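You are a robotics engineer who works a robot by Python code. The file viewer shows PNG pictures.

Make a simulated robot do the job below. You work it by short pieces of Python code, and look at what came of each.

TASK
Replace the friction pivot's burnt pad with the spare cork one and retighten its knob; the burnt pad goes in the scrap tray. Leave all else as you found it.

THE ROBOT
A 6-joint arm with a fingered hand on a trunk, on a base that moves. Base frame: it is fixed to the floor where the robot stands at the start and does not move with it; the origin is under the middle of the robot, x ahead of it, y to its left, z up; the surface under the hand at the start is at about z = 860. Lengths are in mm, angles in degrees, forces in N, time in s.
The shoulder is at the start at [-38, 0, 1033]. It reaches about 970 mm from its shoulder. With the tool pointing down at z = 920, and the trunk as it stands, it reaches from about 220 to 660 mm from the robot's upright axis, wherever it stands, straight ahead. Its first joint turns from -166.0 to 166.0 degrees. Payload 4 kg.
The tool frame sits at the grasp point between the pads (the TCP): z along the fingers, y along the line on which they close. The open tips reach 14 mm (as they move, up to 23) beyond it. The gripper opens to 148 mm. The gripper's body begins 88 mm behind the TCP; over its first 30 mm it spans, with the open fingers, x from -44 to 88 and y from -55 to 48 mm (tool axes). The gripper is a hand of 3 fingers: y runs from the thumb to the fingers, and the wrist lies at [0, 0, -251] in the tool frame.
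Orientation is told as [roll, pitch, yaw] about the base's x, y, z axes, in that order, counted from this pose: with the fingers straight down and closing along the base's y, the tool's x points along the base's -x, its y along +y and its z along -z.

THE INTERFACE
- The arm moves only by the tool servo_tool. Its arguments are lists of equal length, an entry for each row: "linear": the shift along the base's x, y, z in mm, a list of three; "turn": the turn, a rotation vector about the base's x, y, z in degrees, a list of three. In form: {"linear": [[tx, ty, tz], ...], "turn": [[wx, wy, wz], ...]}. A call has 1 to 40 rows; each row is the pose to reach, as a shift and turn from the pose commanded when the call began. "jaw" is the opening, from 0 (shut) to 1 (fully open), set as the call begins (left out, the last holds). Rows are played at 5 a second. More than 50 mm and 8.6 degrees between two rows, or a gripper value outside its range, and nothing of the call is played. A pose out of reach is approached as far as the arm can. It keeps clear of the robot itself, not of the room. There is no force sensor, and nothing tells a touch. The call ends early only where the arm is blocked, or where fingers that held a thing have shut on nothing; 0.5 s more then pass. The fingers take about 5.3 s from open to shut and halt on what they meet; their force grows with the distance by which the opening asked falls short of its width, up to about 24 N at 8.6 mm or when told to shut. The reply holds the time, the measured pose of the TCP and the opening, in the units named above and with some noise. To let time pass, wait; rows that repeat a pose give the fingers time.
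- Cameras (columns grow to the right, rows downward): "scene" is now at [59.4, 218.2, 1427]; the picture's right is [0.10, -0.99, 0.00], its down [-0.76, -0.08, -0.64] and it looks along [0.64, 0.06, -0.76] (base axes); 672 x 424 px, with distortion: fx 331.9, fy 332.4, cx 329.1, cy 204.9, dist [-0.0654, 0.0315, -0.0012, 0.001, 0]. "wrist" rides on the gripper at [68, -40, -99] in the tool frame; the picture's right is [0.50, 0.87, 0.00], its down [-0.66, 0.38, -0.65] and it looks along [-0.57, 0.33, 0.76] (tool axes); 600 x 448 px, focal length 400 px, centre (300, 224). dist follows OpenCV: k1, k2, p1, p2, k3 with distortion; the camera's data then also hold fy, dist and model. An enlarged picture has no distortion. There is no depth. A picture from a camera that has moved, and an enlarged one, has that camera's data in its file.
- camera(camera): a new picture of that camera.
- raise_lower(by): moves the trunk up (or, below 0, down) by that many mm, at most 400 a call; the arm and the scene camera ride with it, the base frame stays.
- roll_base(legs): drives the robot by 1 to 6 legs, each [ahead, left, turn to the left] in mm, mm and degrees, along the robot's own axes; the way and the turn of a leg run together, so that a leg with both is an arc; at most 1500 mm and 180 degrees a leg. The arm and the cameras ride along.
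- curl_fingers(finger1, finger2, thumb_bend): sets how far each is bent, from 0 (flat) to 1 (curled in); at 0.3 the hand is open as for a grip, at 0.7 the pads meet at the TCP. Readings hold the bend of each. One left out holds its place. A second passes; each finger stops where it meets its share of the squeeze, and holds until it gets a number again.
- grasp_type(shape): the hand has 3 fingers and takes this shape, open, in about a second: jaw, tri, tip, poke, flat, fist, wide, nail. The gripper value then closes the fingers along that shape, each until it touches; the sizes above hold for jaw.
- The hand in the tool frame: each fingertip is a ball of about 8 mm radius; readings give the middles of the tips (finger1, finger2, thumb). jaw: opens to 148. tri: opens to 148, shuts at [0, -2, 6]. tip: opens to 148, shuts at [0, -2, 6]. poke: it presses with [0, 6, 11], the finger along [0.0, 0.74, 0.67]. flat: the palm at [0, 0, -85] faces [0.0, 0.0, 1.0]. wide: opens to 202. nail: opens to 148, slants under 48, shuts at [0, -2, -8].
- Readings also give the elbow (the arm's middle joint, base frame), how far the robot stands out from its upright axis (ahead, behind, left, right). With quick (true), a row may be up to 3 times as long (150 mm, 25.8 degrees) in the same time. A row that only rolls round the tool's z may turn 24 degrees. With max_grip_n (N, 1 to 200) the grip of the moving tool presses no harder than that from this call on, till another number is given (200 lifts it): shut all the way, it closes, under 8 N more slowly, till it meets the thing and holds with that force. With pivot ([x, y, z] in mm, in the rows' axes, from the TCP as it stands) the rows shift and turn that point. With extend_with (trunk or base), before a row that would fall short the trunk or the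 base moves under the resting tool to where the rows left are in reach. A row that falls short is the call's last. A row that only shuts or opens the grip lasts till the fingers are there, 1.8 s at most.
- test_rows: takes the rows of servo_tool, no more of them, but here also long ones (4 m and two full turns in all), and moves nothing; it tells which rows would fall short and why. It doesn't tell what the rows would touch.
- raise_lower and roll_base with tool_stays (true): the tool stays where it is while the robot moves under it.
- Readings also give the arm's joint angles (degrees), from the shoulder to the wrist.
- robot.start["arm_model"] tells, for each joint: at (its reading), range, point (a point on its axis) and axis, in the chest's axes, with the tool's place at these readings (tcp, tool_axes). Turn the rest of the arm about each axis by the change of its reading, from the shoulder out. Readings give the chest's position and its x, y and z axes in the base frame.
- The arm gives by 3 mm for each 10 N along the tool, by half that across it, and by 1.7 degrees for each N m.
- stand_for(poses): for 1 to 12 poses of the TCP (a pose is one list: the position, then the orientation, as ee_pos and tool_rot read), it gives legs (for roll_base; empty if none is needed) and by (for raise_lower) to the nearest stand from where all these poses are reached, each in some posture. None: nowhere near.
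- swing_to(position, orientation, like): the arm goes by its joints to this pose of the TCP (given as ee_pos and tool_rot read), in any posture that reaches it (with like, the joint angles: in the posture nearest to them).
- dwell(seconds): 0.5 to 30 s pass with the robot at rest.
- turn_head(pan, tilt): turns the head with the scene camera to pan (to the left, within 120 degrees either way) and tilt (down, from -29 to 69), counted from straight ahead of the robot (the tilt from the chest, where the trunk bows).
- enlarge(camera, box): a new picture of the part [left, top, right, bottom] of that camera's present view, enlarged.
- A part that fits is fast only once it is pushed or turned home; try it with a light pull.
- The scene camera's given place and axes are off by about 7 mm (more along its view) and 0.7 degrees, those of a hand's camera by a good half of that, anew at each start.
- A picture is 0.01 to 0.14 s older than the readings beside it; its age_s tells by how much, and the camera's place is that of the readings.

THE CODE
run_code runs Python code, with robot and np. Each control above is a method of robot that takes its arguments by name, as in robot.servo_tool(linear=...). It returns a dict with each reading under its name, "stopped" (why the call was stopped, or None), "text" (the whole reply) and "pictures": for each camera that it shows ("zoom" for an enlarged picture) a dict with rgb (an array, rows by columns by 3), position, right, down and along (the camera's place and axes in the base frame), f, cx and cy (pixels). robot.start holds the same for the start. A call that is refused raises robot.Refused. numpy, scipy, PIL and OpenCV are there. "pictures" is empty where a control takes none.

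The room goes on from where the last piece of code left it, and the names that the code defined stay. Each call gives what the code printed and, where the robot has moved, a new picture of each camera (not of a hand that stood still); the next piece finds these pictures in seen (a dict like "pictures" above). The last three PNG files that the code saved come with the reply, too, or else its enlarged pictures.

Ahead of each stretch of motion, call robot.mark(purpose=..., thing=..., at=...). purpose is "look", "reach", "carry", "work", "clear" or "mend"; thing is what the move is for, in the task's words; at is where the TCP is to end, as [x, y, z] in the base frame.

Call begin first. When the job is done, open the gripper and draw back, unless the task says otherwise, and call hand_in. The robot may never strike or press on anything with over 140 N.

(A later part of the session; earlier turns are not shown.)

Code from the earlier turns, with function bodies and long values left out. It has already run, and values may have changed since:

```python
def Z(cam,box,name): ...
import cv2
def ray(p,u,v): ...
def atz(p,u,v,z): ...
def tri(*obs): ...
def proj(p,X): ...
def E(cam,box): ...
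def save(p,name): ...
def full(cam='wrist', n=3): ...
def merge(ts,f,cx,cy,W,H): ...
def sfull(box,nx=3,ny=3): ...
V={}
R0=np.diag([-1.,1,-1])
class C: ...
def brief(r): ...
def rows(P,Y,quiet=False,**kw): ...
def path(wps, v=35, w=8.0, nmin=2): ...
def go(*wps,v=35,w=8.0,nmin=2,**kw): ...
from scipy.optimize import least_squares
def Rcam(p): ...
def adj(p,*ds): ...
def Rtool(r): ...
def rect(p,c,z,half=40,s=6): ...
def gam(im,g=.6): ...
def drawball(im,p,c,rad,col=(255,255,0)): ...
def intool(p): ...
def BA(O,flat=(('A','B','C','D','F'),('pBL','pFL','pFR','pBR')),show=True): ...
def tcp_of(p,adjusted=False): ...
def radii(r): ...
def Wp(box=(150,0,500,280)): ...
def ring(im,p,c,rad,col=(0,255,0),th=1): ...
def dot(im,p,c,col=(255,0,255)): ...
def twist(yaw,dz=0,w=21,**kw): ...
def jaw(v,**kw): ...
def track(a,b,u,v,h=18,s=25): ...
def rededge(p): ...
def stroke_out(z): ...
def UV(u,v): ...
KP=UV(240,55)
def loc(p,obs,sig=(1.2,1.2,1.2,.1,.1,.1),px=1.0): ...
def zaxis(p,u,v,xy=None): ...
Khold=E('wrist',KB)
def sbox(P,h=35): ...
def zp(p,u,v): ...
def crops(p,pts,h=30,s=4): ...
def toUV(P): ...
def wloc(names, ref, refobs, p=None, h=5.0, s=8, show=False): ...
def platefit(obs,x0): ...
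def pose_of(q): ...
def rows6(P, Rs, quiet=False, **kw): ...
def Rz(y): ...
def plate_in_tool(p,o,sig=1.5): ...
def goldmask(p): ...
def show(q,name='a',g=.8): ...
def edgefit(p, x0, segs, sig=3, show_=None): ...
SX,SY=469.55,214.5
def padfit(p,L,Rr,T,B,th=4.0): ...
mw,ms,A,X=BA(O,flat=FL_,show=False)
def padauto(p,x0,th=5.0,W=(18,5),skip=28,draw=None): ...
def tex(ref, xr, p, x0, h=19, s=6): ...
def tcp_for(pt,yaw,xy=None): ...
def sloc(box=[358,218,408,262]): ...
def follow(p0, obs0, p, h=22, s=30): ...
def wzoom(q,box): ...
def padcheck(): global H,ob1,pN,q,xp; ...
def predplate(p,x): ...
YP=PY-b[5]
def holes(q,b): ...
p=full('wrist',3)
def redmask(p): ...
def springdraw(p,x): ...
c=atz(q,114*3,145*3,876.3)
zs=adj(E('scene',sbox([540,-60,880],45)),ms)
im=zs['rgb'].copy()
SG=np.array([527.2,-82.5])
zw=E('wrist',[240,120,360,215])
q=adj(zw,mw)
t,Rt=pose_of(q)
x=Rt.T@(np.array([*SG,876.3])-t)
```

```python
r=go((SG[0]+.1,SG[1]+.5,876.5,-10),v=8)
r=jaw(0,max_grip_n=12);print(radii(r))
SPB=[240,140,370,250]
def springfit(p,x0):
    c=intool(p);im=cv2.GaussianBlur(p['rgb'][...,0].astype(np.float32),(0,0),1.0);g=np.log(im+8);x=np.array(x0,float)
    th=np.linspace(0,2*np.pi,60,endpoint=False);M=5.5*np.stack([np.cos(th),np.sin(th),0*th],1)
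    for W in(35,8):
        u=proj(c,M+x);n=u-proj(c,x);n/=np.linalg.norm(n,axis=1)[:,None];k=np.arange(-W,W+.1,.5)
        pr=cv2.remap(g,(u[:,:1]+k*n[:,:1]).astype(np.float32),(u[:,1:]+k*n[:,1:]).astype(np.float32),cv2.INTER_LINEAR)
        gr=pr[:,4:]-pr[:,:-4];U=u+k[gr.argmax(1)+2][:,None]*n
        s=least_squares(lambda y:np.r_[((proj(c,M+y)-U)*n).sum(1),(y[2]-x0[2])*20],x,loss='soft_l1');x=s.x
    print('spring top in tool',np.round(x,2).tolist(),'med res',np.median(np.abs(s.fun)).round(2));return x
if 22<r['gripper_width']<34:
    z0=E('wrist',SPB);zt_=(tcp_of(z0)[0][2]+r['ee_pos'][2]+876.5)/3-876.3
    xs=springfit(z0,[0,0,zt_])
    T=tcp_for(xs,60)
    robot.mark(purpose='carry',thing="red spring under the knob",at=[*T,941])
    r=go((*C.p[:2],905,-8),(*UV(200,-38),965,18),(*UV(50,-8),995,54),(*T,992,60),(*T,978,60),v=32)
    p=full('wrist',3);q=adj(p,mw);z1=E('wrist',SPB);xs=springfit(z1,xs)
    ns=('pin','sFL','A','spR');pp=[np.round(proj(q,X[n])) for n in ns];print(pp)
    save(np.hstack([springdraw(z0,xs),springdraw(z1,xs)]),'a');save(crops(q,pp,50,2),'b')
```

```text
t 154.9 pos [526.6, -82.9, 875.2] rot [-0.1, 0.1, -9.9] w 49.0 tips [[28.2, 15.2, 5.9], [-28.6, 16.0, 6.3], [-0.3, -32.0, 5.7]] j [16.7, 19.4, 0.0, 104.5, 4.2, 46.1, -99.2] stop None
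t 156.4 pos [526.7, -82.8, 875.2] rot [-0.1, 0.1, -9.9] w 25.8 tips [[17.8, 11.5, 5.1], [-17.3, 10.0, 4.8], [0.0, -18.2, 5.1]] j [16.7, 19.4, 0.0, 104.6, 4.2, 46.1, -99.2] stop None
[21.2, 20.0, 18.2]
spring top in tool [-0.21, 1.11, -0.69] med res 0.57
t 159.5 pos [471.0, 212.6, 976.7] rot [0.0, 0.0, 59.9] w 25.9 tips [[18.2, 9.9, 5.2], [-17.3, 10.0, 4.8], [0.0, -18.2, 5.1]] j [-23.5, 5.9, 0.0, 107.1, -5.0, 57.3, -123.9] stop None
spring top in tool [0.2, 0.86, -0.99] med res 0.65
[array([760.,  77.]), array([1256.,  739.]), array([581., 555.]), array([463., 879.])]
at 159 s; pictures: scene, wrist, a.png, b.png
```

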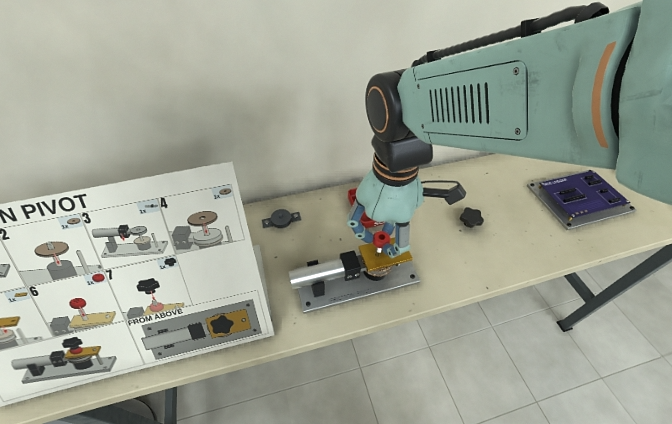

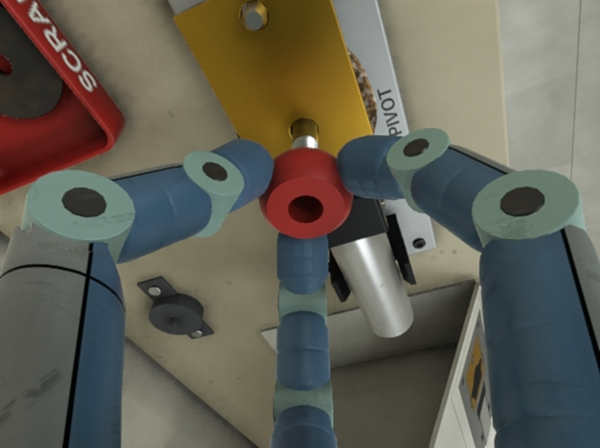

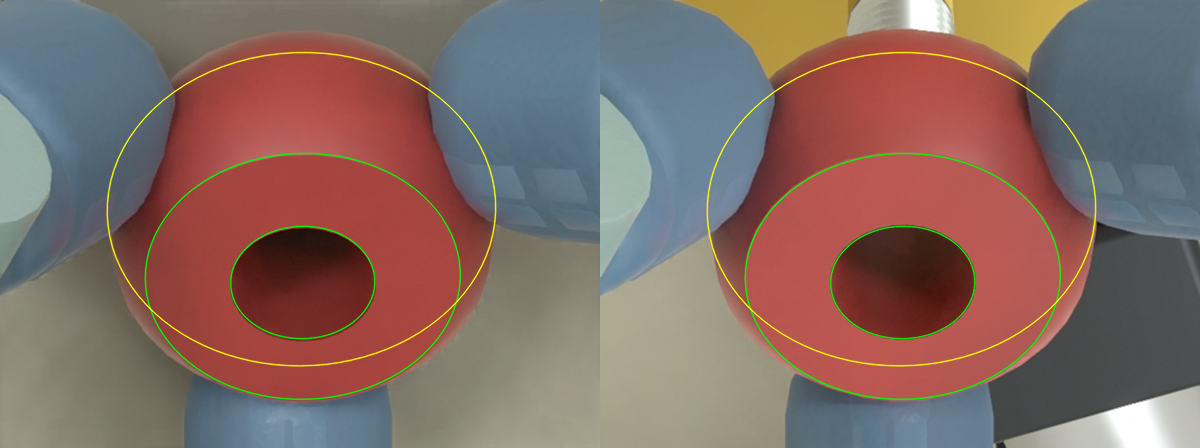

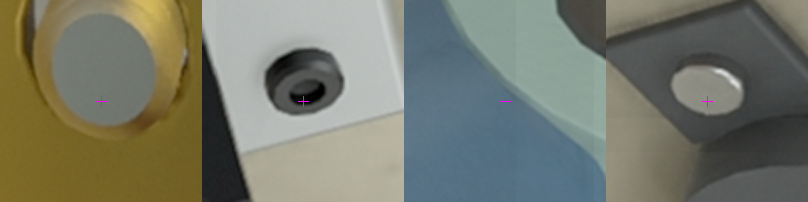

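```python
ob1=dict(pin=(761.5,61.5),sFL=(1258,734),spR=(463,873));pN=p
q=loc(adj(p,mw),ob1)
def springcheck(q):
    global xs
    z1=E('wrist',SPB);xs=springfit(z1,[xs[0],xs[1],-0.8])
    t,Rt=pose_of(q);H=t+Rt@xs;print('tcp',t,'top',H,'d',X['stud'][:2]-H[:2],'cmd',C.p)
    zs=sloc([360,222,406,264]);im=zs['rgb'].copy();ring(im,zs,H,5.5);ring(im,zs,H,12);ring(im,zs,X['stud'],4,(255,0,255));ring(im,zs,X['pin'],3,(255,0,255))
    save(np.hstack([cv2.resize(im[50:350,170:470],(448,448)),springdraw(z1,xs)]),'a');return H
H=springcheck(q)
```

```text
loc shift [0.1 1.4 0.2] [-0.06, -0.02, -0.07] res [0.1, 0.0, -0.3, -0.4, 0.2, 0.6]
spring top in tool [0.18, 0.87, -0.95] med res 0.63
tcp [470.9 214.1 976.8] top [470.1 214.4 977.7] d [-0.5  0.1] cmd [470.4 213.8 978. ]
loc shift [-0.2 -0.   0.3] [0.04, 0.02, 0.08] res [-0.0, 0.3, 0.0, -0.3]
at 159 s; pictures: a.png
```

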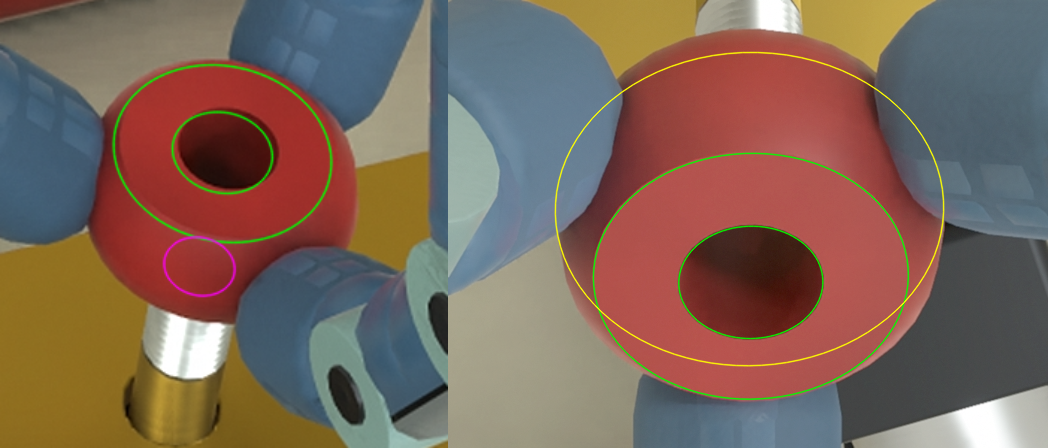

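```python
xy=C.p[:2]+[-.3,.5]
r=go((*xy,974.5,60),(*xy,968,60),v=2.5)
q,ob=follow(pN,ob1,full('wrist',3));H=springcheck(q)
```

```text
t 161.0 pos [469.9, 213.1, 968.5] rot [0.0, 0.0, 59.9] w 25.9 tips [[18.2, 9.9, 5.2], [-16.7, 8.8, 5.0], [0.0, -18.2, 5.1]] j [-23.4, 6.5, 0.0, 108.1, -5.1, 55.7, -123.8] stop None
loc shift [ 0.1 -0.1  0.3] [-0.03, 0.04, -0.07] res [-0.1, -0.1, -0.1, -0.2, 0.4, 0.4]
spring top in tool [0.05, 0.82, -0.84] med res 0.67
tcp [470.5 214.  967.1] top [469.8 214.4 967.9] d [-0.2  0.1] cmd [470.1 214.3 968. ]
loc shift [-0.2 -0.   0.4] [0.04, 0.02, 0.08] res [-0.0, 0.3, 0.0, -0.3]
at 161 s; pictures: scene, wrist, a.png
```

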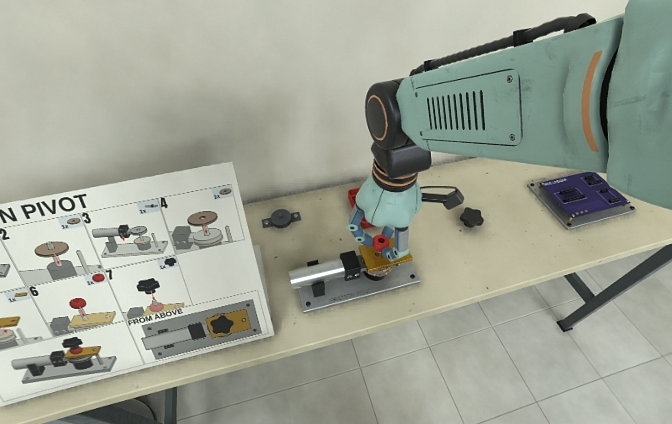

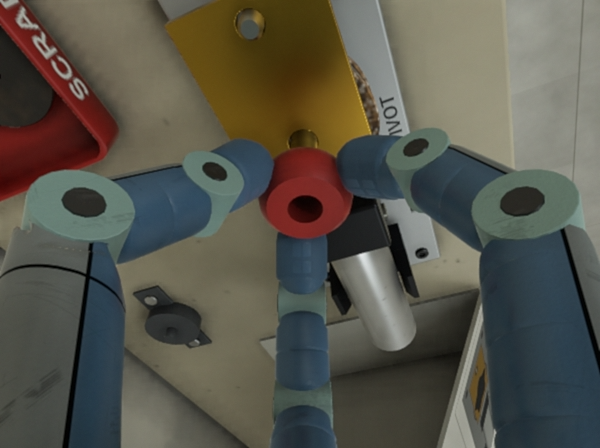

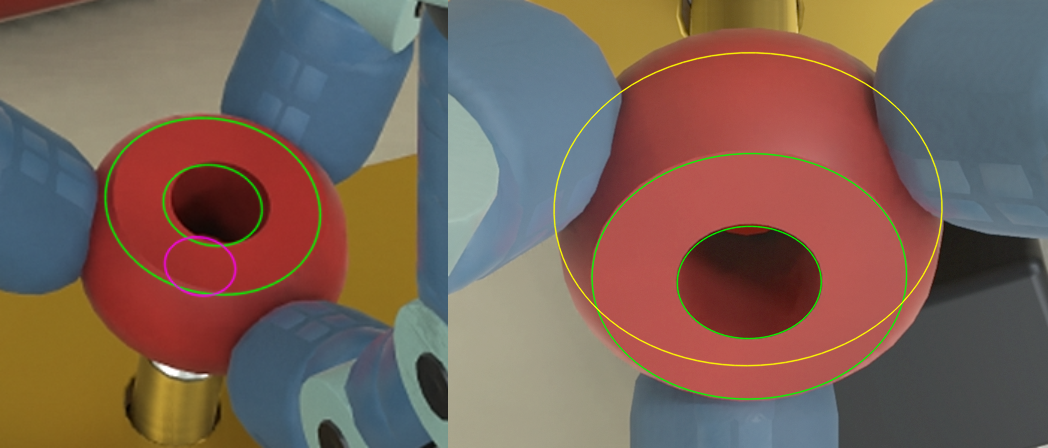

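```python
xy=C.p[:2]+[0,.5]
r=go((*xy,965,60),(*xy,940,60),v=4.5)
q,ob=follow(pN,ob1,full('wrist',3));t,Rt=pose_of(q);print(t)
z1=E('wrist',SPB);zs=sloc([360,228,406,270]);im=zs['rgb'].copy();ring(im,zs,(SX,SY,941.2),12)
save(np.hstack([cv2.resize(im[50:350,170:470],(448,448)),springdraw(z1,xs)]),'a')
```

```text
t 162.9 pos [470.4, 214.2, 939.8] rot [0.0, 0.0, 59.9] w 26.4 tips [[18.2, 9.9, 5.2], [-16.7, 8.8, 5.0], [0.0, -18.2, 5.1]] j [-23.2, 8.5, 0.0, 110.0, -5.3, 51.7, -123.6] stop None
loc shift [0.4 1.5 0.7] [0.03, -0.09, -0.04] res [0.1, 0.4, 0.5, -0.8, -0.9, 0.1]
[470.4 215.3 940.3]
loc shift [-0.2 -0.   0.3] [0.03, 0.02, 0.07] res [-0.0, 0.2, 0.0, -0.3]
at 163 s; pictures: scene, wrist, a.png
```

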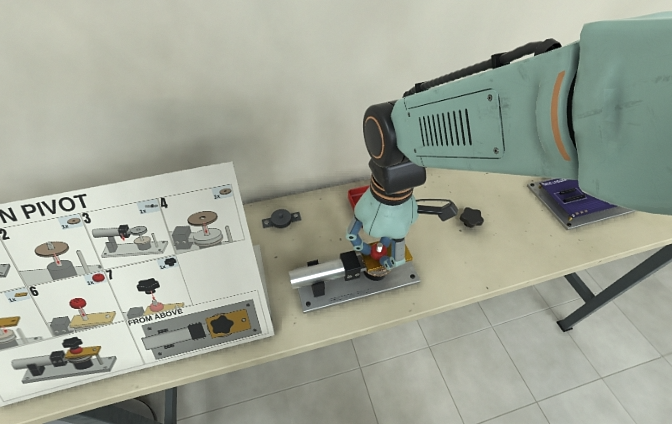

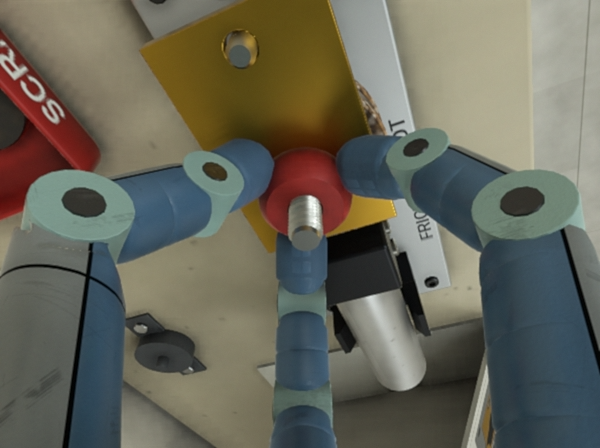

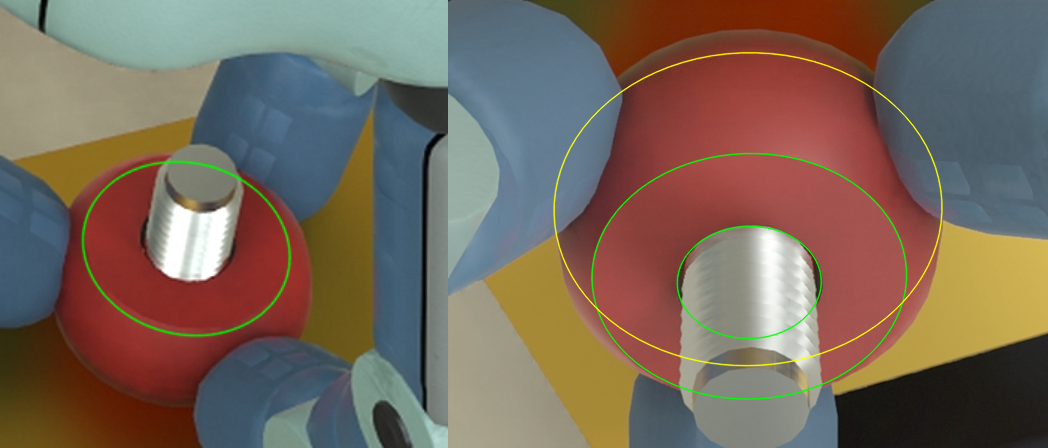

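```python
robot.mark(purpose='clear',thing="red spring under the knob",at=[SX,SY,978])
r=jaw(0.29,quiet=True)
r=go((*C.p[:2],965,60),v=18,quiet=True,jaw=0.45,max_grip_n=200)
robot.mark(purpose='reach',thing="friction pivot's knob",at=[*KP,883])
r=go((*UV(15,3),982,57),(*UV(150,35),965,42),(*KP,925,30),(*KP,910,30),v=32)
KB2=(200,90,420,290)
zk=E('wrist',KB2);q=adj(zk,mw);t,Rt=pose_of(q);x=Rt.T@(np.array([*KP,886.3])-t);print(t,x)
def star(ph,n=200):
    th=np.linspace(0,2*np.pi,n);rr=21.9+3.0*np.cos(5*(th-np.radians(ph)))-0.35*np.cos(10*(th-np.radians(ph)))+.35
    return np.stack([rr*np.cos(th),rr*np.sin(th),0*th],1)
def knobdraw(p,x,ph=-30):
    c=intool(p);im=gam(p['rgb'],.55).copy()
    for dz in(1,12): cv2.polylines(im,[np.round(proj(c,star(ph)+np.array(x[:3])+[0,0,dz])*16).astype(np.int32)],True,(0,255,0) if dz==1 else (255,255,0),1,cv2.LINE_AA,4)
    return im
save(np.hstack([knobdraw(zk,x),knobdraw(Khold,[0,0,-3])]),'a')
V['s6']=sfull([335,225,425,295],2,2)
save(np.hstack([V['s2']['rgb'][130:600,330:900],V['s6']['rgb'][130:600,330:900]]),'b')
```

```text
t 167.5 pos [611.4, 11.6, 909.7] rot [0.3, 0.1, 30.0] w 66.8 tips [[35.9, 20.9, 5.7], [-35.3, 21.3, 5.9], [0.2, -40.8, 5.9]] j [4.4, 25.0, 0.0, 87.1, 1.1, 57.6, -124.8] stop None
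[610.5   9.6 909.4] [-0.4  2.  23.1]
at 168 s; pictures: scene, wrist, a.png, b.png
```

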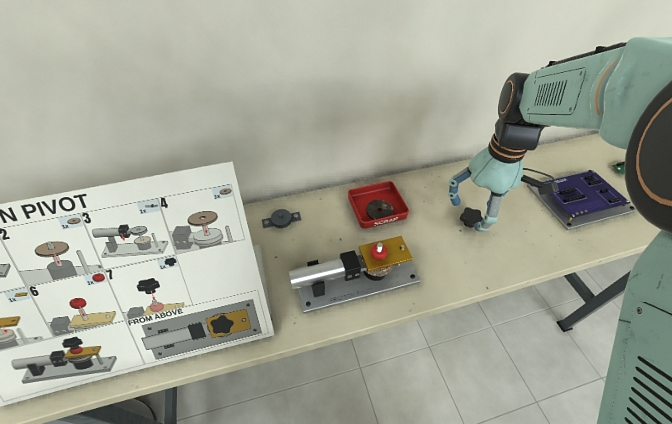

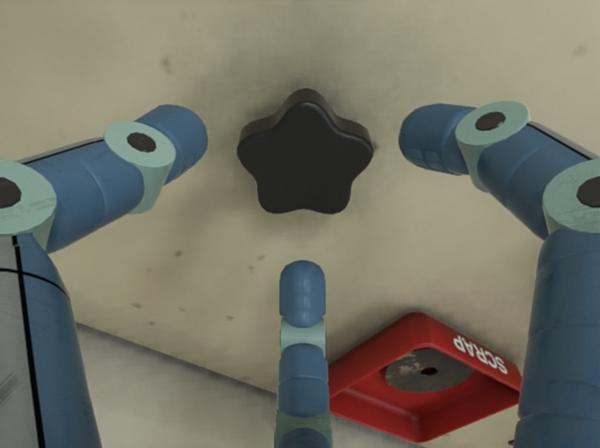

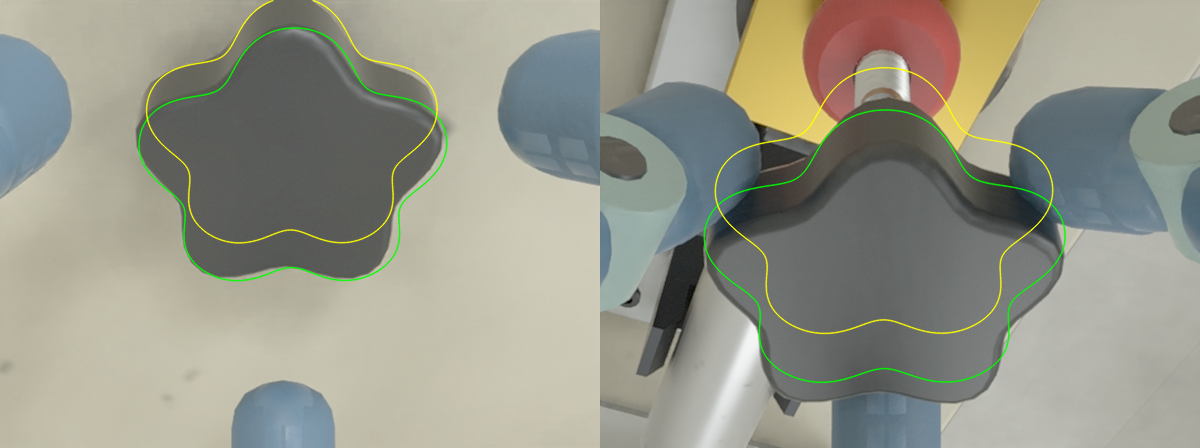

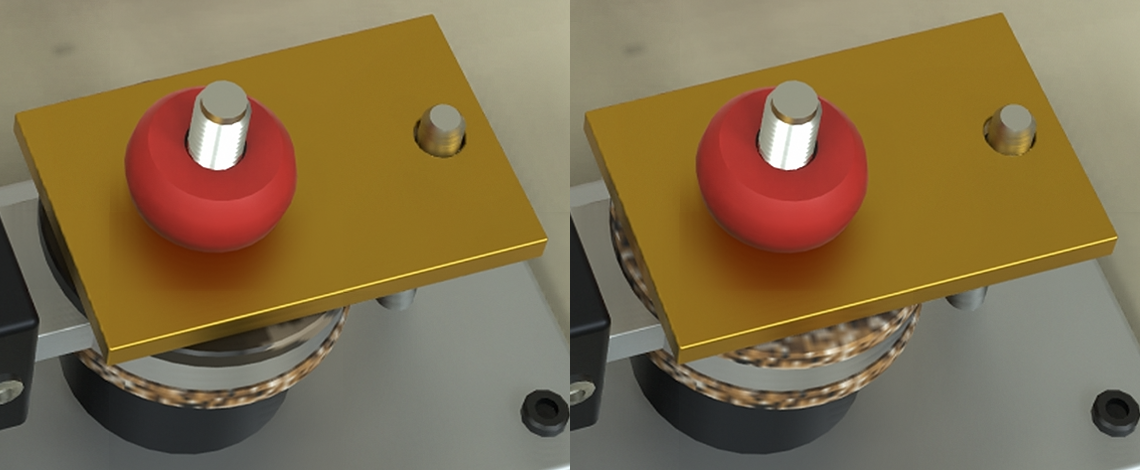

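```python
Kfree=E('wrist',[215,70,395,230]);Kfree_x=x.copy()
r=go((KP[0]-.3,KP[1]+1.0,883,30),v=9)
r=jaw(0);print(radii(r))
K1=E('wrist',KB2);K1z=(tcp_of(K1)[0][2]+r['ee_pos'][2]+883)/3
if 36<r['gripper_width']<50:
    robot.mark(purpose='carry',thing="friction pivot's knob",at=[SX,SY,972])
    T=tcp_for([-1.5,1.5,0],104.3)
    r=go((*C.p[:2],912,33),(*UV(160,36),975,62),(*UV(45,10),1003,98),(*T,1000,104.3),(*T,986,104.3),v=32);print(radii(r))
    p=full('wrist',3);q=adj(p,mw);K2=E('wrist',KB2)
    ns=('pin','A','B');pp=[np.round(proj(q,X[n])) for n in ns];print(pp,K1z)
    save(np.hstack([gam(K1['rgb'],.55),gam(K2['rgb'],.55)]),'a');save(crops(q,pp,50,2),'b')
    zs=sloc([358,212,410,262]);save(gam(zs['rgb'],.7),'c')
```

```text
t 169.0 pos [609.4, 11.8, 882.6] rot [0.2, 0.1, 30.0] w 66.8 tips [[35.9, 20.9, 5.7], [-35.3, 21.3, 5.9], [0.2, -40.8, 5.9]] j [4.3, 26.6, 0.0, 89.1, 1.1, 53.9, -124.8] stop None
t 170.7 pos [609.5, 11.7, 882.6] rot [0.2, 0.1, 30.0] w 43.7 tips [[23.9, 13.0, 5.1], [-25.0, 14.9, 5.3], [0.5, -27.4, 5.1]] j [4.3, 26.6, 0.0, 89.1, 1.1, 53.9, -124.8] stop None
[27.2, 29.1, 27.4]
t 173.6 pos [469.1, 212.5, 986.1] rot [0.1, 0.3, 104.4] w 43.3 tips [[23.4, 13.8, 5.5], [-26.4, 14.6, 5.3], [0.5, -27.4, 5.1]] j [-23.7, 5.3, 0.0, 106.4, -5.1, 58.8, -168.2] stop None
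[27.2, 30.2, 27.4]
[array([1053.,   49.]), array([347., 212.]), array([318., 725.])] 882.7384507791785
loc shift [-0.1 -0.   0.3] [0.04, 0.02, 0.08] res [-0.0, 0.3, 0.1, -0.3]
at 174 s; pictures: scene, wrist, a.png, b.png, c.png
```

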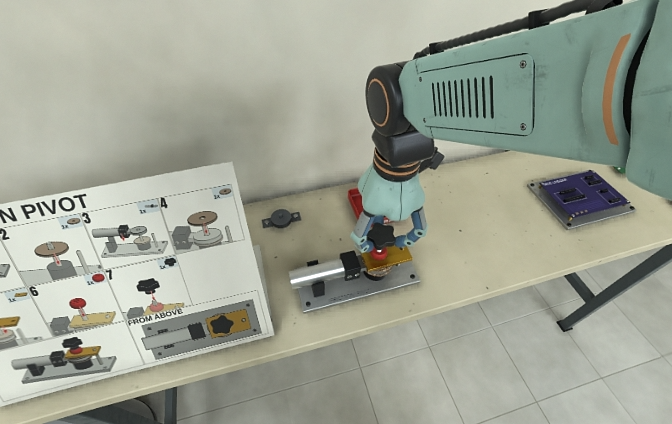

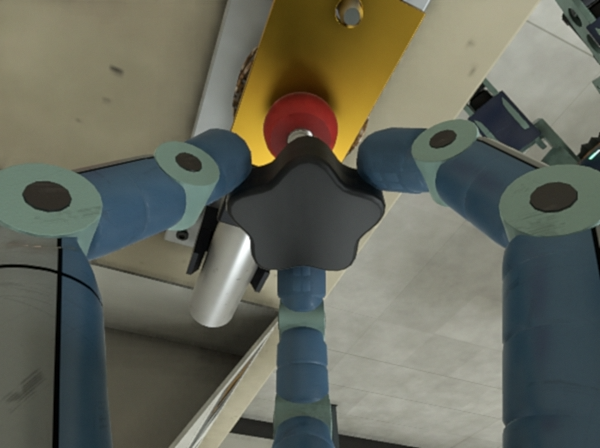

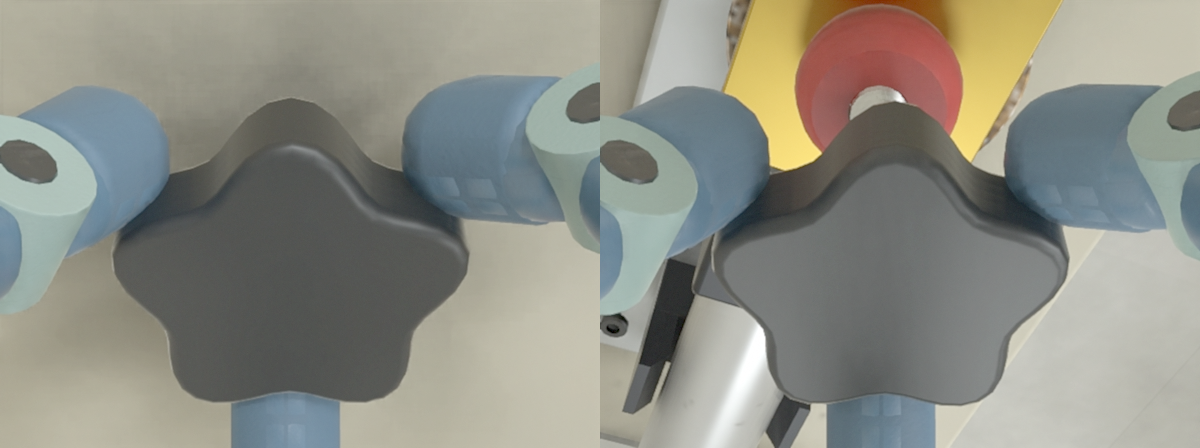

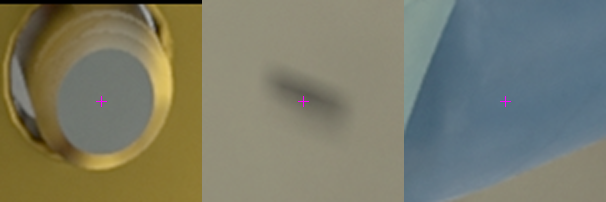

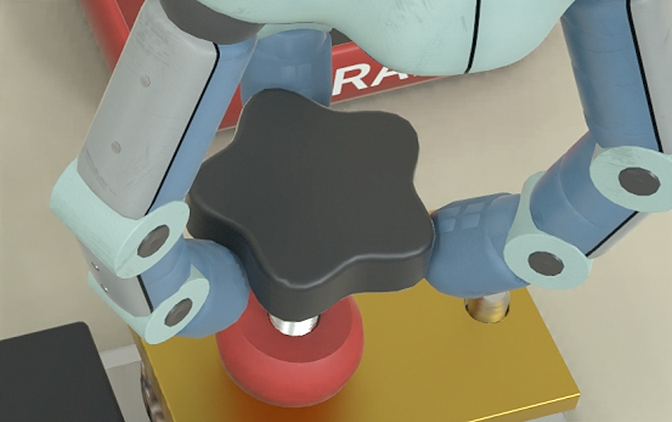

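```python
ob1=dict(pin=(1055,49),A=(349.5,209.5));pN=p
q=loc(adj(p,mw),ob1)
def rstar(th,a): return a[0]+a[1]*np.cos(5*th)+a[2]*np.cos(10*th)+a[3]*np.cos(15*th)
def sil_pts(c,x,a,W):
    th=np.linspace(0,2*np.pi,240);rr=rstar(th-np.radians(x[3]),a);M=np.stack([rr*np.cos(th),rr*np.sin(th),0*th],1)+x[:3]
    m=np.zeros(c['rgb'].shape[:2],np.uint8)
    for dz in np.linspace(0,a[4],14): cv2.fillPoly(m,[np.round(proj(c,M-[0,0,dz])*16).astype(np.int32)],255,cv2.LINE_8,4)
    ct=max(cv2.findContours(m,cv2.RETR_EXTERNAL,cv2.CHAIN_APPROX_NONE)[0],key=len)[:,0].astype(float)
    tg=np.roll(ct,-5,0)-np.roll(ct,5,0);n=np.stack([tg[:,1],-tg[:,0]],1);n/=np.linalg.norm(n,axis=1)[:,None]
    if ((ct-ct.mean(0))*n).sum()<0:n=-n
    st=max(1,len(ct)//150);ct,n=ct[::st],n[::st]
    sc=c['f']/np.linalg.norm(x[:3]-c['position']);k=np.arange(-W*sc,W*sc,.5)
    im=cv2.GaussianBlur(c['rgb'].astype(np.float32),(0,0),.8)
    pr=cv2.remap(im,(ct[:,:1]+k*n[:,:1]).astype(np.float32),(ct[:,1:]+k*n[:,1:]).astype(np.float32),cv2.INTER_LINEAR)
    gr=pr[:,4:,0]-pr[:,:-4,0];i=gr.argmax(1);out=pr[:,-1]
    ok=(gr.max(1)>12)&~(out[:,2]>1.25*out[:,0])&(ct[:,1]>5)
    return (ct+k[i+2][:,None]*n)[ok]
def sil_res(c,U,x,a):
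    d=np.array(c['along'])+np.outer((U[:,0]-c['cx'])/c['f'],c['right'])+np.outer((U[:,1]-c['cy'])/c['f'],c['down']);o=c['position'];out=[]
    for dz in np.linspace(0,a[4],12):
        P=o+d*((x[2]-dz-o[2])/d[:,2])[:,None]-x[:3];out.append(np.hypot(P[:,0],P[:,1])-rstar(np.arctan2(P[:,1],P[:,0])-np.radians(x[3]),a))
    return np.min(out,0)
ak=np.array([22,3,-.3,0,11.5]);xk=np.array([SX,SY,966.5,2.3]);cs=[A[k] for k in('w2','w3','w4','s1','s0','w0')]
for W in(3,1.5,1):
    Us=[sil_pts(c,xk,ak,W) for c in cs]
    s=least_squares(lambda v:np.concatenate([sil_res(c,U,v[:4],v[4:]) for c,U in zip(cs,Us)]),np.r_[xk,ak],loss='cauchy',f_scale=.2);xk,ak=s.x[:4],s.x[4:]
print('start knob',np.round(xk,2).tolist(),np.round(ak,2).tolist(),np.median(np.abs(s.fun)).round(3));XK0=xk.copy()
def knobfit(cs,x0,Ws=(4,2,1)):
    x=np.array(x0,float)
    for W in Ws:
        Us=[sil_pts(c,x,ak,W) for c in cs]
        s=least_squares(lambda v:np.concatenate([sil_res(c,U,v,ak) for c,U in zip(cs,Us)]),x,loss='cauchy',f_scale=.3 if W>2 else .15);x=s.x
    print('knob',np.round(x,2).tolist(),'med',np.median(np.abs(s.fun)).round(3),[len(U) for U in Us]);return x
zw=wzoom(q,KB2);t,Rt=pose_of(q);print('tcp',t,'cmd',C.p)
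x0=[*(t+Rt@[-2,2.5,-3]),210+104.3]
xk=knobfit([zw,zs],x0);knobfit([zw],xk);print('in tool',Rt.T@(xk[:3]-t))
```

```text
loc shift [ 0.4 -0.   0.6] [-0.06, 0.03, -0.09] res [-0.0, -0.5, 0.0, 0.8]
start knob [469.88, 214.57, 968.57, 3.72] [21.73, 2.94, 0.03, 0.01, 10.69] 0.136
tcp [470.  213.5 985.5] cmd [471.4 213.4 986. ]
knob [467.38, 215.13, 990.03, 312.92] med 0.099 [107, 113]
knob [467.35, 215.23, 989.89, 312.61] med 0.08 [106]
in tool [-2.2  2.2 -4.5]
at 174 s; pictures: 703_zoom.png
```

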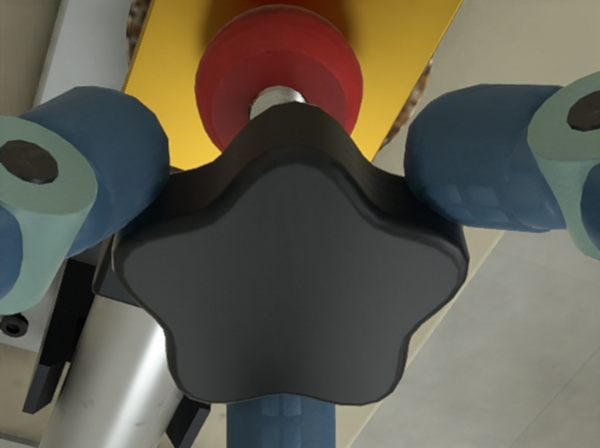

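```python
def knobcheck(x0,both=True):
    global q,zs,zw
    zs=sloc([358,216,410,266])
    q,ob=follow(pN,ob1,full('wrist',3));zw=wzoom(q,KB2);t,Rt=pose_of(q);print('tcp',t,'cmd',C.p)
    x=knobfit([zw,zs],[*(t+Rt@np.array(x0[:3])),x0[3]]);print('in tool',Rt.T@(x[:3]-t))
    save(np.hstack([gam(zs['rgb'],.7)[:,100:600],gam(zw['rgb'],.7)[:zs['rgb'].shape[0],50:550]]),'a');return x,Rt.T@(x[:3]-t)
xy=C.p[:2]+[1.7,-.5]
r=go((*xy,984,104.3),(*xy,981,104.3),v=2.5)
xk,kt=knobcheck([-2.2,2.2,-4.5,313])
```

```text
t 174.6 pos [472.7, 211.5, 981.5] rot [0.2, 0.1, 104.3] w 43.3 tips [[23.4, 13.8, 5.5], [-26.4, 14.6, 5.3], [0.5, -27.4, 5.1]] j [-23.3, 5.9, 0.0, 106.4, -5.0, 58.2, -168.5] stop None
loc shift [-0.2 -0.   0.3] [0.04, 0.02, 0.09] res [-0.0, 0.3, 0.1, -0.3]
loc shift [-0.4 -0.  -0.3] [-0.04, 0.05, -0.05] res [-0.1, -0.3, 0.2, 0.5]
tcp [472.9 212.7 980.5] cmd [473.1 212.9 981. ]
knob [470.38, 214.26, 985.14, 312.86] med 0.108 [106, 111]
in tool [-2.1  2.1 -4.7]
at 175 s; pictures: scene, wrist, a.png
```

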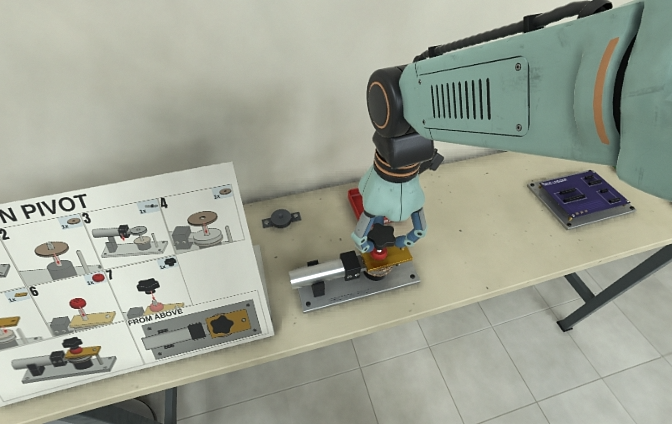

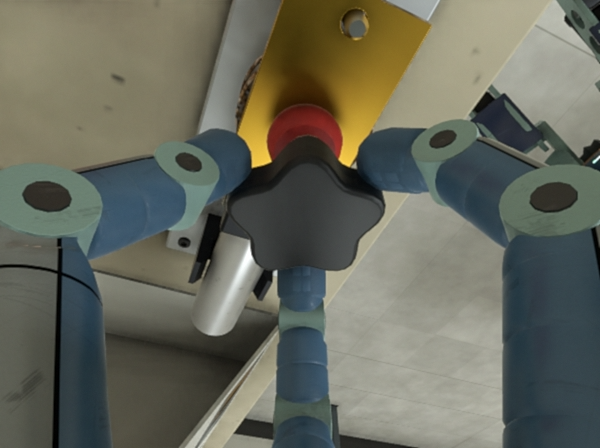

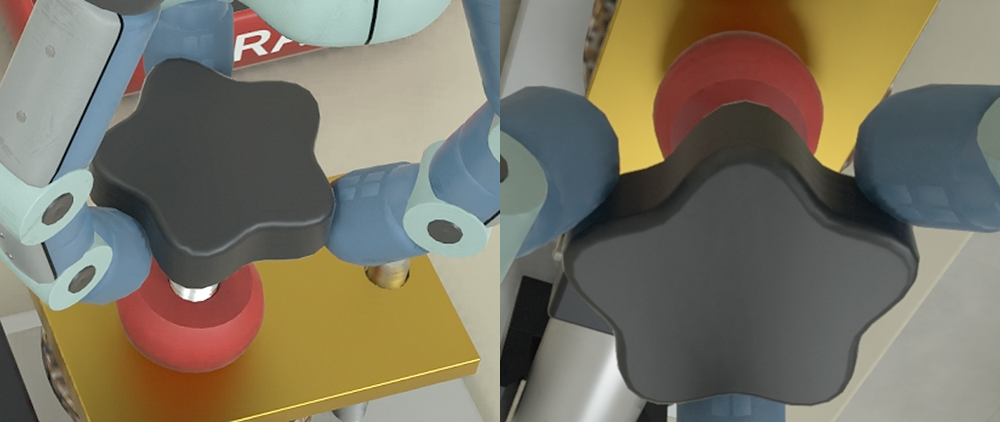

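```python
xy=C.p[:2]+[-.35,.2]
r=go((*xy,979.5,104.3),(*xy,969.3,104.3),v=2.5);print(radii(r))
xk,kt=knobcheck([*kt,313])
```

```text
t 176.1 pos [471.7, 211.7, 970.1] rot [0.2, 0.0, 104.3] w 43.5 tips [[22.7, 14.5, 4.7], [-25.8, 14.7, 4.9], [0.5, -27.4, 5.1]] j [-23.2, 6.5, 0.0, 107.4, -4.9, 56.5, -168.6] stop None
[26.9, 29.7, 27.4]
loc shift [-0.2 -0.1  0.4] [0.03, 0.02, 0.07] res [-0.0, 0.2, 0.0, -0.3]
loc shift [1.4 1.  0.2] [-0.03, -0.01, -0.06] res [-0.1, -0.2, -0.0, 0.4]
tcp [472.4 212.9 970.1] cmd [472.7 213.1 969.3]
knob [469.85, 214.42, 974.74, 312.38] med 0.111 [104, 105]
in tool [-2.2  2.1 -4.6]
at 176 s; pictures: scene, wrist, a.png
```

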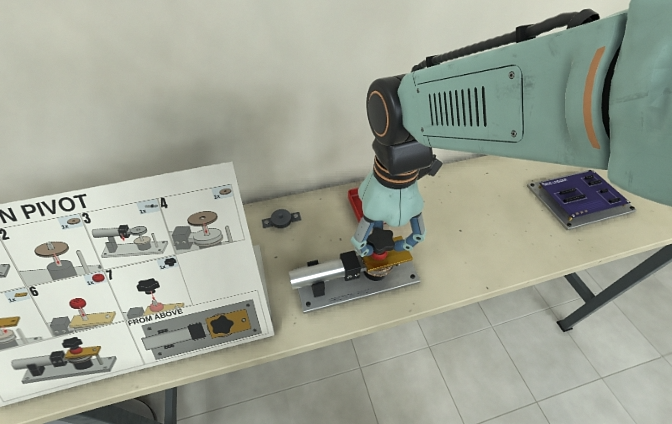

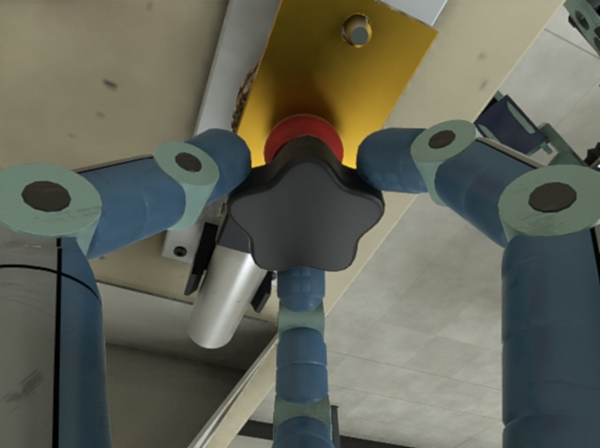

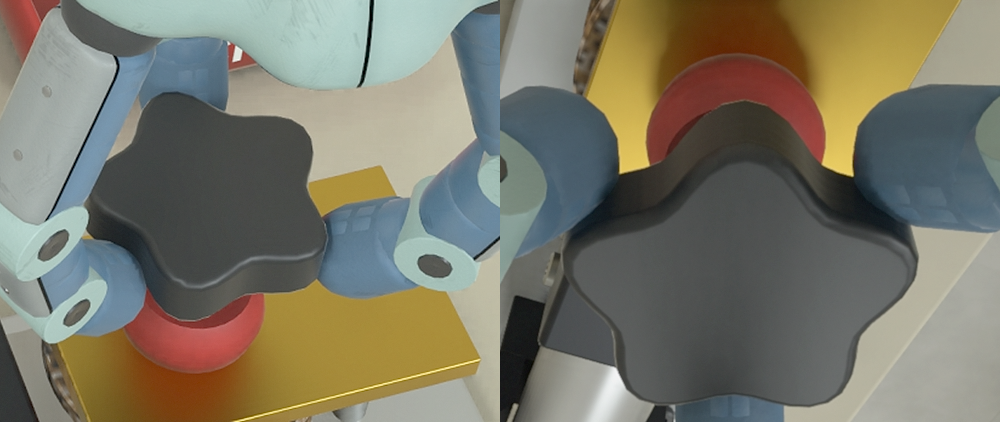

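```python
robot.mark(purpose='work',thing="friction pivot's knob",at=[SX,SY,968])
ax=C.p[:2]+(Rz(C.yaw).as_matrix()@R0@kt)[:2];print(ax)
ax=np.array([469.9,214.55])
st=np.r_[3,6,9,12,15,[18.]*15,13,8];Y=104.3-np.cumsum(st)*336/st.sum()
Zs=np.interp(-Y,[-104.3,-90,231.7],[969.3,968.2,966.8])
P=[[*tcp_for(kt,y,ax),z] for y,z in zip(Y,Zs)]
r=rows(P,Y);print(radii(r),'lag',(C.yaw-r['tool_rot'][2]+180)%360-180)
def knobnow(ph,z):
    # knob pose at the end of a stroke: wrist camera located by the pin
    global q
    p=full('wrist',3);q=adj(p,mw)
    u=proj(q,X['pin']);im=gam(q['rgb'],.7).copy()
    t,Rt=pose_of(q)
    x=knobfit([wzoom(q,KB2)],[SX,SY,z,ph]);print('in tool',Rt.T@(x[:3]-t),'tcp',t)
    zs=sloc([358,216,410,266]);save(gam(zs['rgb'],.7),'a');return x,zs
x,zs=knobnow(312.4-336,973.3)
```

```text
[470.1 214.7]
t 181.0 pos [472.9, 213.5, 969.8] rot [0.1, 0.1, 128.3] w 42.7 tips [[24.1, 13.8, 5.3], [-25.6, 15.3, 5.2], [0.5, -27.4, 5.1]] j [-23.5, 6.7, 0.0, 107.4, -5.3, 56.3, 168.1] stop None
[27.8, 29.8, 27.4] lag 0.0
knob [469.92, 213.47, 973.85, -23.18] med 0.098 [111]
in tool [-1.9  2.2 -4.7] tcp [472.8 213.3 969.1]
loc shift [-0.2 -0.   0.3] [0.03, 0.02, 0.07] res [-0.0, 0.2, 0.0, -0.3]
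at 181 s; pictures: scene, wrist, a.png
```

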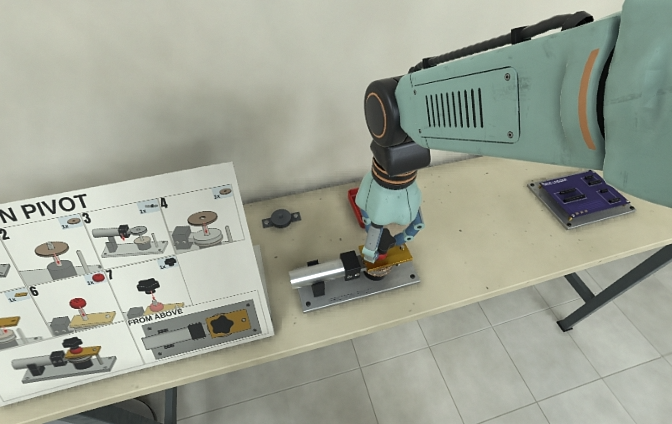

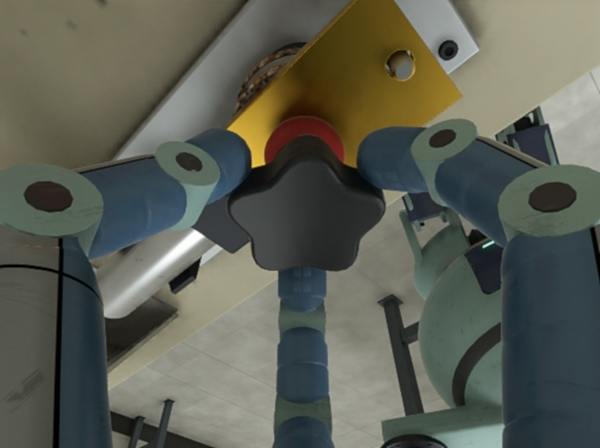

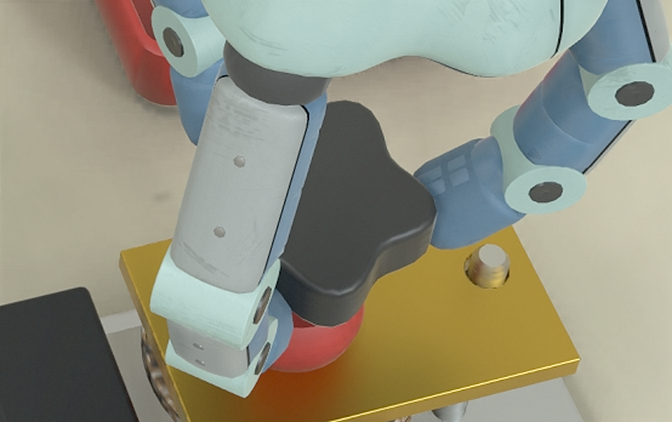

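```python
def rewind(z,ph):
    rows([[*((C.p[:2]+ax)/2),z]],[C.yaw],jaw=0.42,quiet=True)
    P,Y=path([(*ax,z,104.3)],w=23);P[:,:2]=ax
    r=rows(P,Y)
    return knobcheck([0,0,-4.5,ph])
xk,kt=rewind(969.0,-23.6)
```

```text
t 185.4 pos [469.6, 213.3, 968.8] rot [-0.1, 0.0, 104.4] w 64.0 tips [[34.4, 20.0, 5.6], [-34.0, 20.1, 5.8], [-0.4, -39.7, 6.6]] j [-23.5, 6.2, 0.0, 108.2, -5.1, 55.8, -168.3] stop None
loc shift [-0.1 -0.   0.2] [0.03, 0.02, 0.07] res [-0.0, 0.2, 0.0, -0.2]
loc shift [ 1.2 -0.3  0.1] [-0.02, 0.01, -0.06] res [-0.1, -0.3, 0.0, 0.4]
tcp [469.2 214.5 967.8] cmd [469.9 214.6 969. ]
knob [469.96, 214.4, 973.21, -22.88] med 0.107 [136, 162]
in tool [ 0.3 -0.7 -5.4]
at 185 s; pictures: scene, wrist, a.png
```

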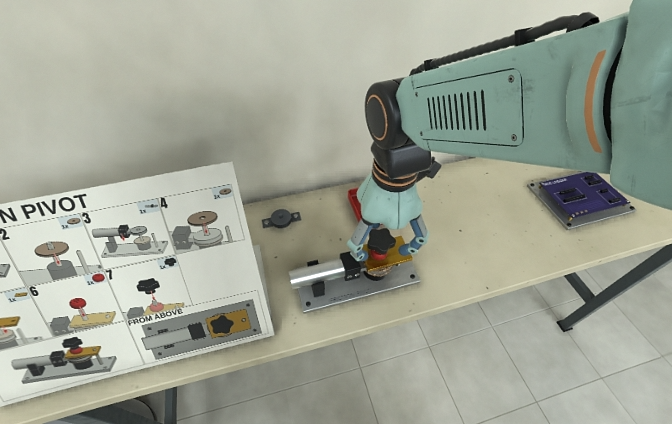

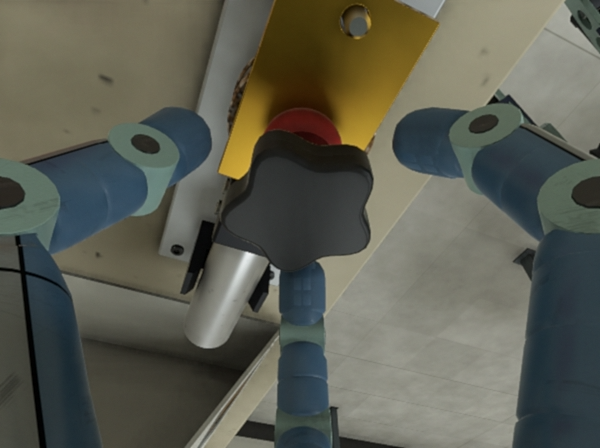

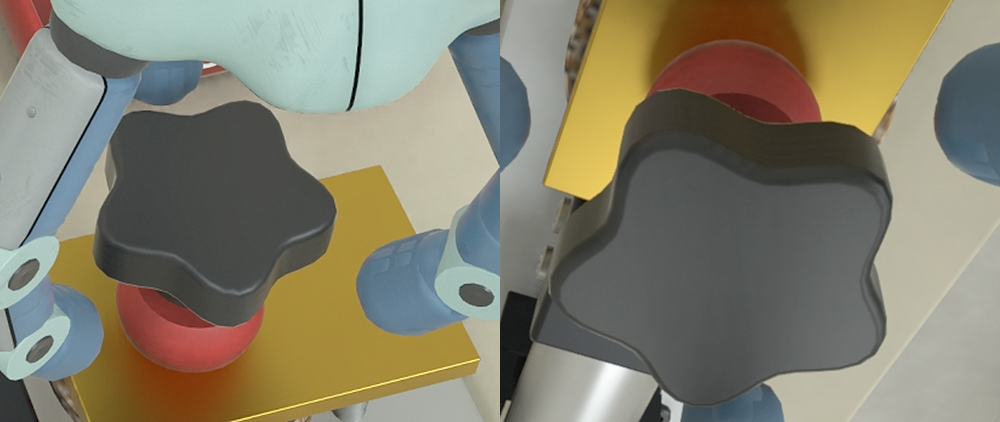

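```python
def lag(r): return round((r['tool_rot'][2]-C.yaw+180)%360-180,2)
for i in range(2):
    r=jaw(0,quiet=True)
    r=twist(-231.7,dz=-1.6,w=21);print('lag',lag(r),radii(r))
    if r['stopped'] or lag(r)>0.8: break
    z_prev=xk[2]
    xk,kt=rewind(xk[2]-1.4-4.3,xk[3]+24)
    if z_prev-xk[2]<1.0: break
```

```text
t 191.5 pos [469.4, 212.9, 966.1] rot [0.2, -0.4, 128.5] w 44.0 tips [[24.8, 14.9, 5.1], [-25.0, 13.9, 4.6], [0.0, -28.3, 5.1]] j [-23.2, 6.5, 0.0, 108.1, -4.7, 56.0, 167.3] stop None
lag 0.2 [28.9, 28.6, 28.3]
t 197.1 pos [469.6, 213.4, 967.0] rot [0.1, 0.2, 104.7] w 61.6 tips [[34.7, 19.4, 5.9], [-34.4, 18.7, 6.5], [-0.5, -38.9, 6.6]] j [-23.6, 6.4, 0.0, 108.1, -5.3, 56.0, -168.3] stop None
loc shift [-0.2 -0.   0.3] [0.04, 0.02, 0.07] res [-0.0, 0.2, 0.0, -0.3]
loc shift [-0.9 -1.2 -0.9] [-0.04, 0.08, -0.04] res [-0.1, -0.3, 0.3, 0.5]
tcp [469.4 214.2 967.6] cmd [469.9 214.6 967.5]
knob [469.94, 214.4, 971.88, 0.52] med 0.082 [141, 152]
in tool [-0.  -0.5 -4.2]
t 203.0 pos [469.8, 213.7, 965.9] rot [0.2, 0.0, 128.3] w 45.1 tips [[23.1, 14.3, 4.1], [-24.6, 15.3, 4.8], [0.2, -28.7, 4.0]] j [-23.6, 6.6, 0.0, 108.1, -5.2, 55.9, 167.9] stop None
lag 0.0 [27.2, 29.0, 28.7]
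t 208.3 pos [469.1, 213.4, 966.0] rot [0.1, 0.1, 104.6] w 62.9 tips [[32.9, 19.6, 5.5], [-33.9, 20.1, 6.4], [0.2, -39.5, 4.6]] j [-23.6, 6.5, 0.0, 108.2, -5.2, 55.8, -168.3] stop None
loc shift [-0.1 -0.   0.3] [0.03, 0.02, 0.07] res [-0.0, 0.2, 0.0, -0.3]
loc shift [ 0.5  0.6 -1.4] [-0.07, 0.08, -0.1] res [-0.3, -0.5, 0.4, 0.8]
tcp [469.5 214.6 966. ] cmd [469.9 214.6 966.2]
knob [469.96, 214.44, 970.4, 23.42] med 0.11 [137, 154]
in tool [ 0.3 -0.4 -4.4]
at 208 s; pictures: scene, wrist, a.png
```

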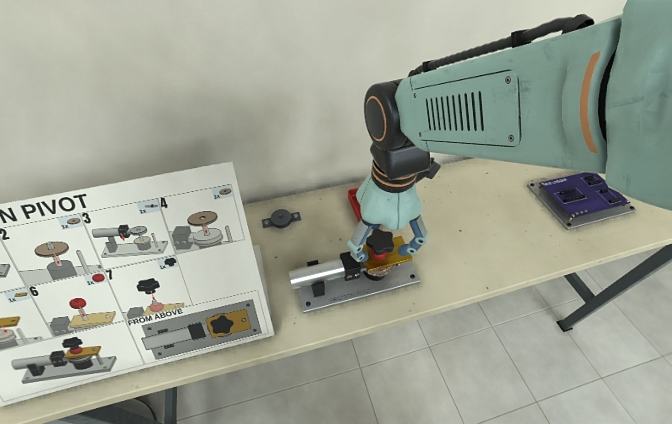

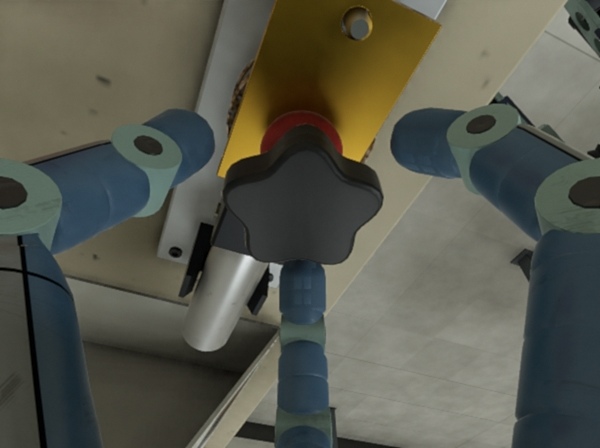

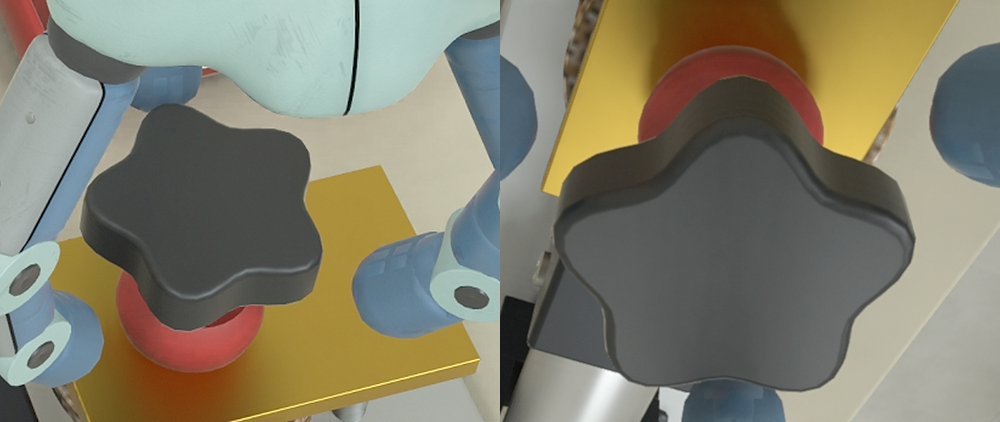

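```python
r=jaw(0,quiet=True)
r=twist(-231.7,dz=-1.5,w=19);print('lag',lag(r),radii(r))
x,zs=knobnow(xk[3]+24,969)
if not r['stopped'] and lag(r)<0.7 and abs(x[3]-xk[3]-24)<3:
    xk,kt=rewind(xk[2]-1.4-4.3,xk[3]+24)
```

```text
t 214.9 pos [470.4, 214.6, 964.1] rot [0.2, -0.1, 128.3] w 45.1 tips [[25.6, 15.0, 5.3], [-23.6, 14.2, 5.1], [-0.2, -29.4, 5.0]] j [-23.5, 6.6, 0.0, 108.2, -5.1, 55.6, 167.9] stop None
lag 0.0 [29.7, 27.5, 29.4]
knob [469.66, 214.73, 969.17, 45.37] med 0.089 [115]
in tool [ 0.1  0.4 -4.6] tcp [469.9 215.1 964.5]
loc shift [-0.2 -0.1  0.4] [0.03, 0.02, 0.06] res [0.0, 0.2, 0.0, -0.3]
t 220.2 pos [468.9, 213.7, 965.5] rot [0.2, 0.0, 104.3] w 63.7 tips [[33.0, 19.4, 6.5], [-34.2, 19.4, 6.0], [-0.4, -38.2, 4.7]] j [-23.6, 6.5, 0.0, 108.4, -5.1, 55.6, -168.1] stop None
loc shift [-0.2 -0.   0.3] [0.03, 0.02, 0.07] res [-0.0, 0.2, 0.0, -0.3]
loc shift [-0.2  1.9 -0.1] [-0.1, 0.05, -0.1] res [-0.2, -0.4, 0.2, 0.8]
tcp [468.3 214.7 964.8] cmd [469.9 214.6 964.7]
knob [469.97, 214.4, 968.96, 45.53] med 0.102 [146, 159]
in tool [ 0.7 -1.5 -4.2]
at 220 s; pictures: scene, wrist, a.png
```

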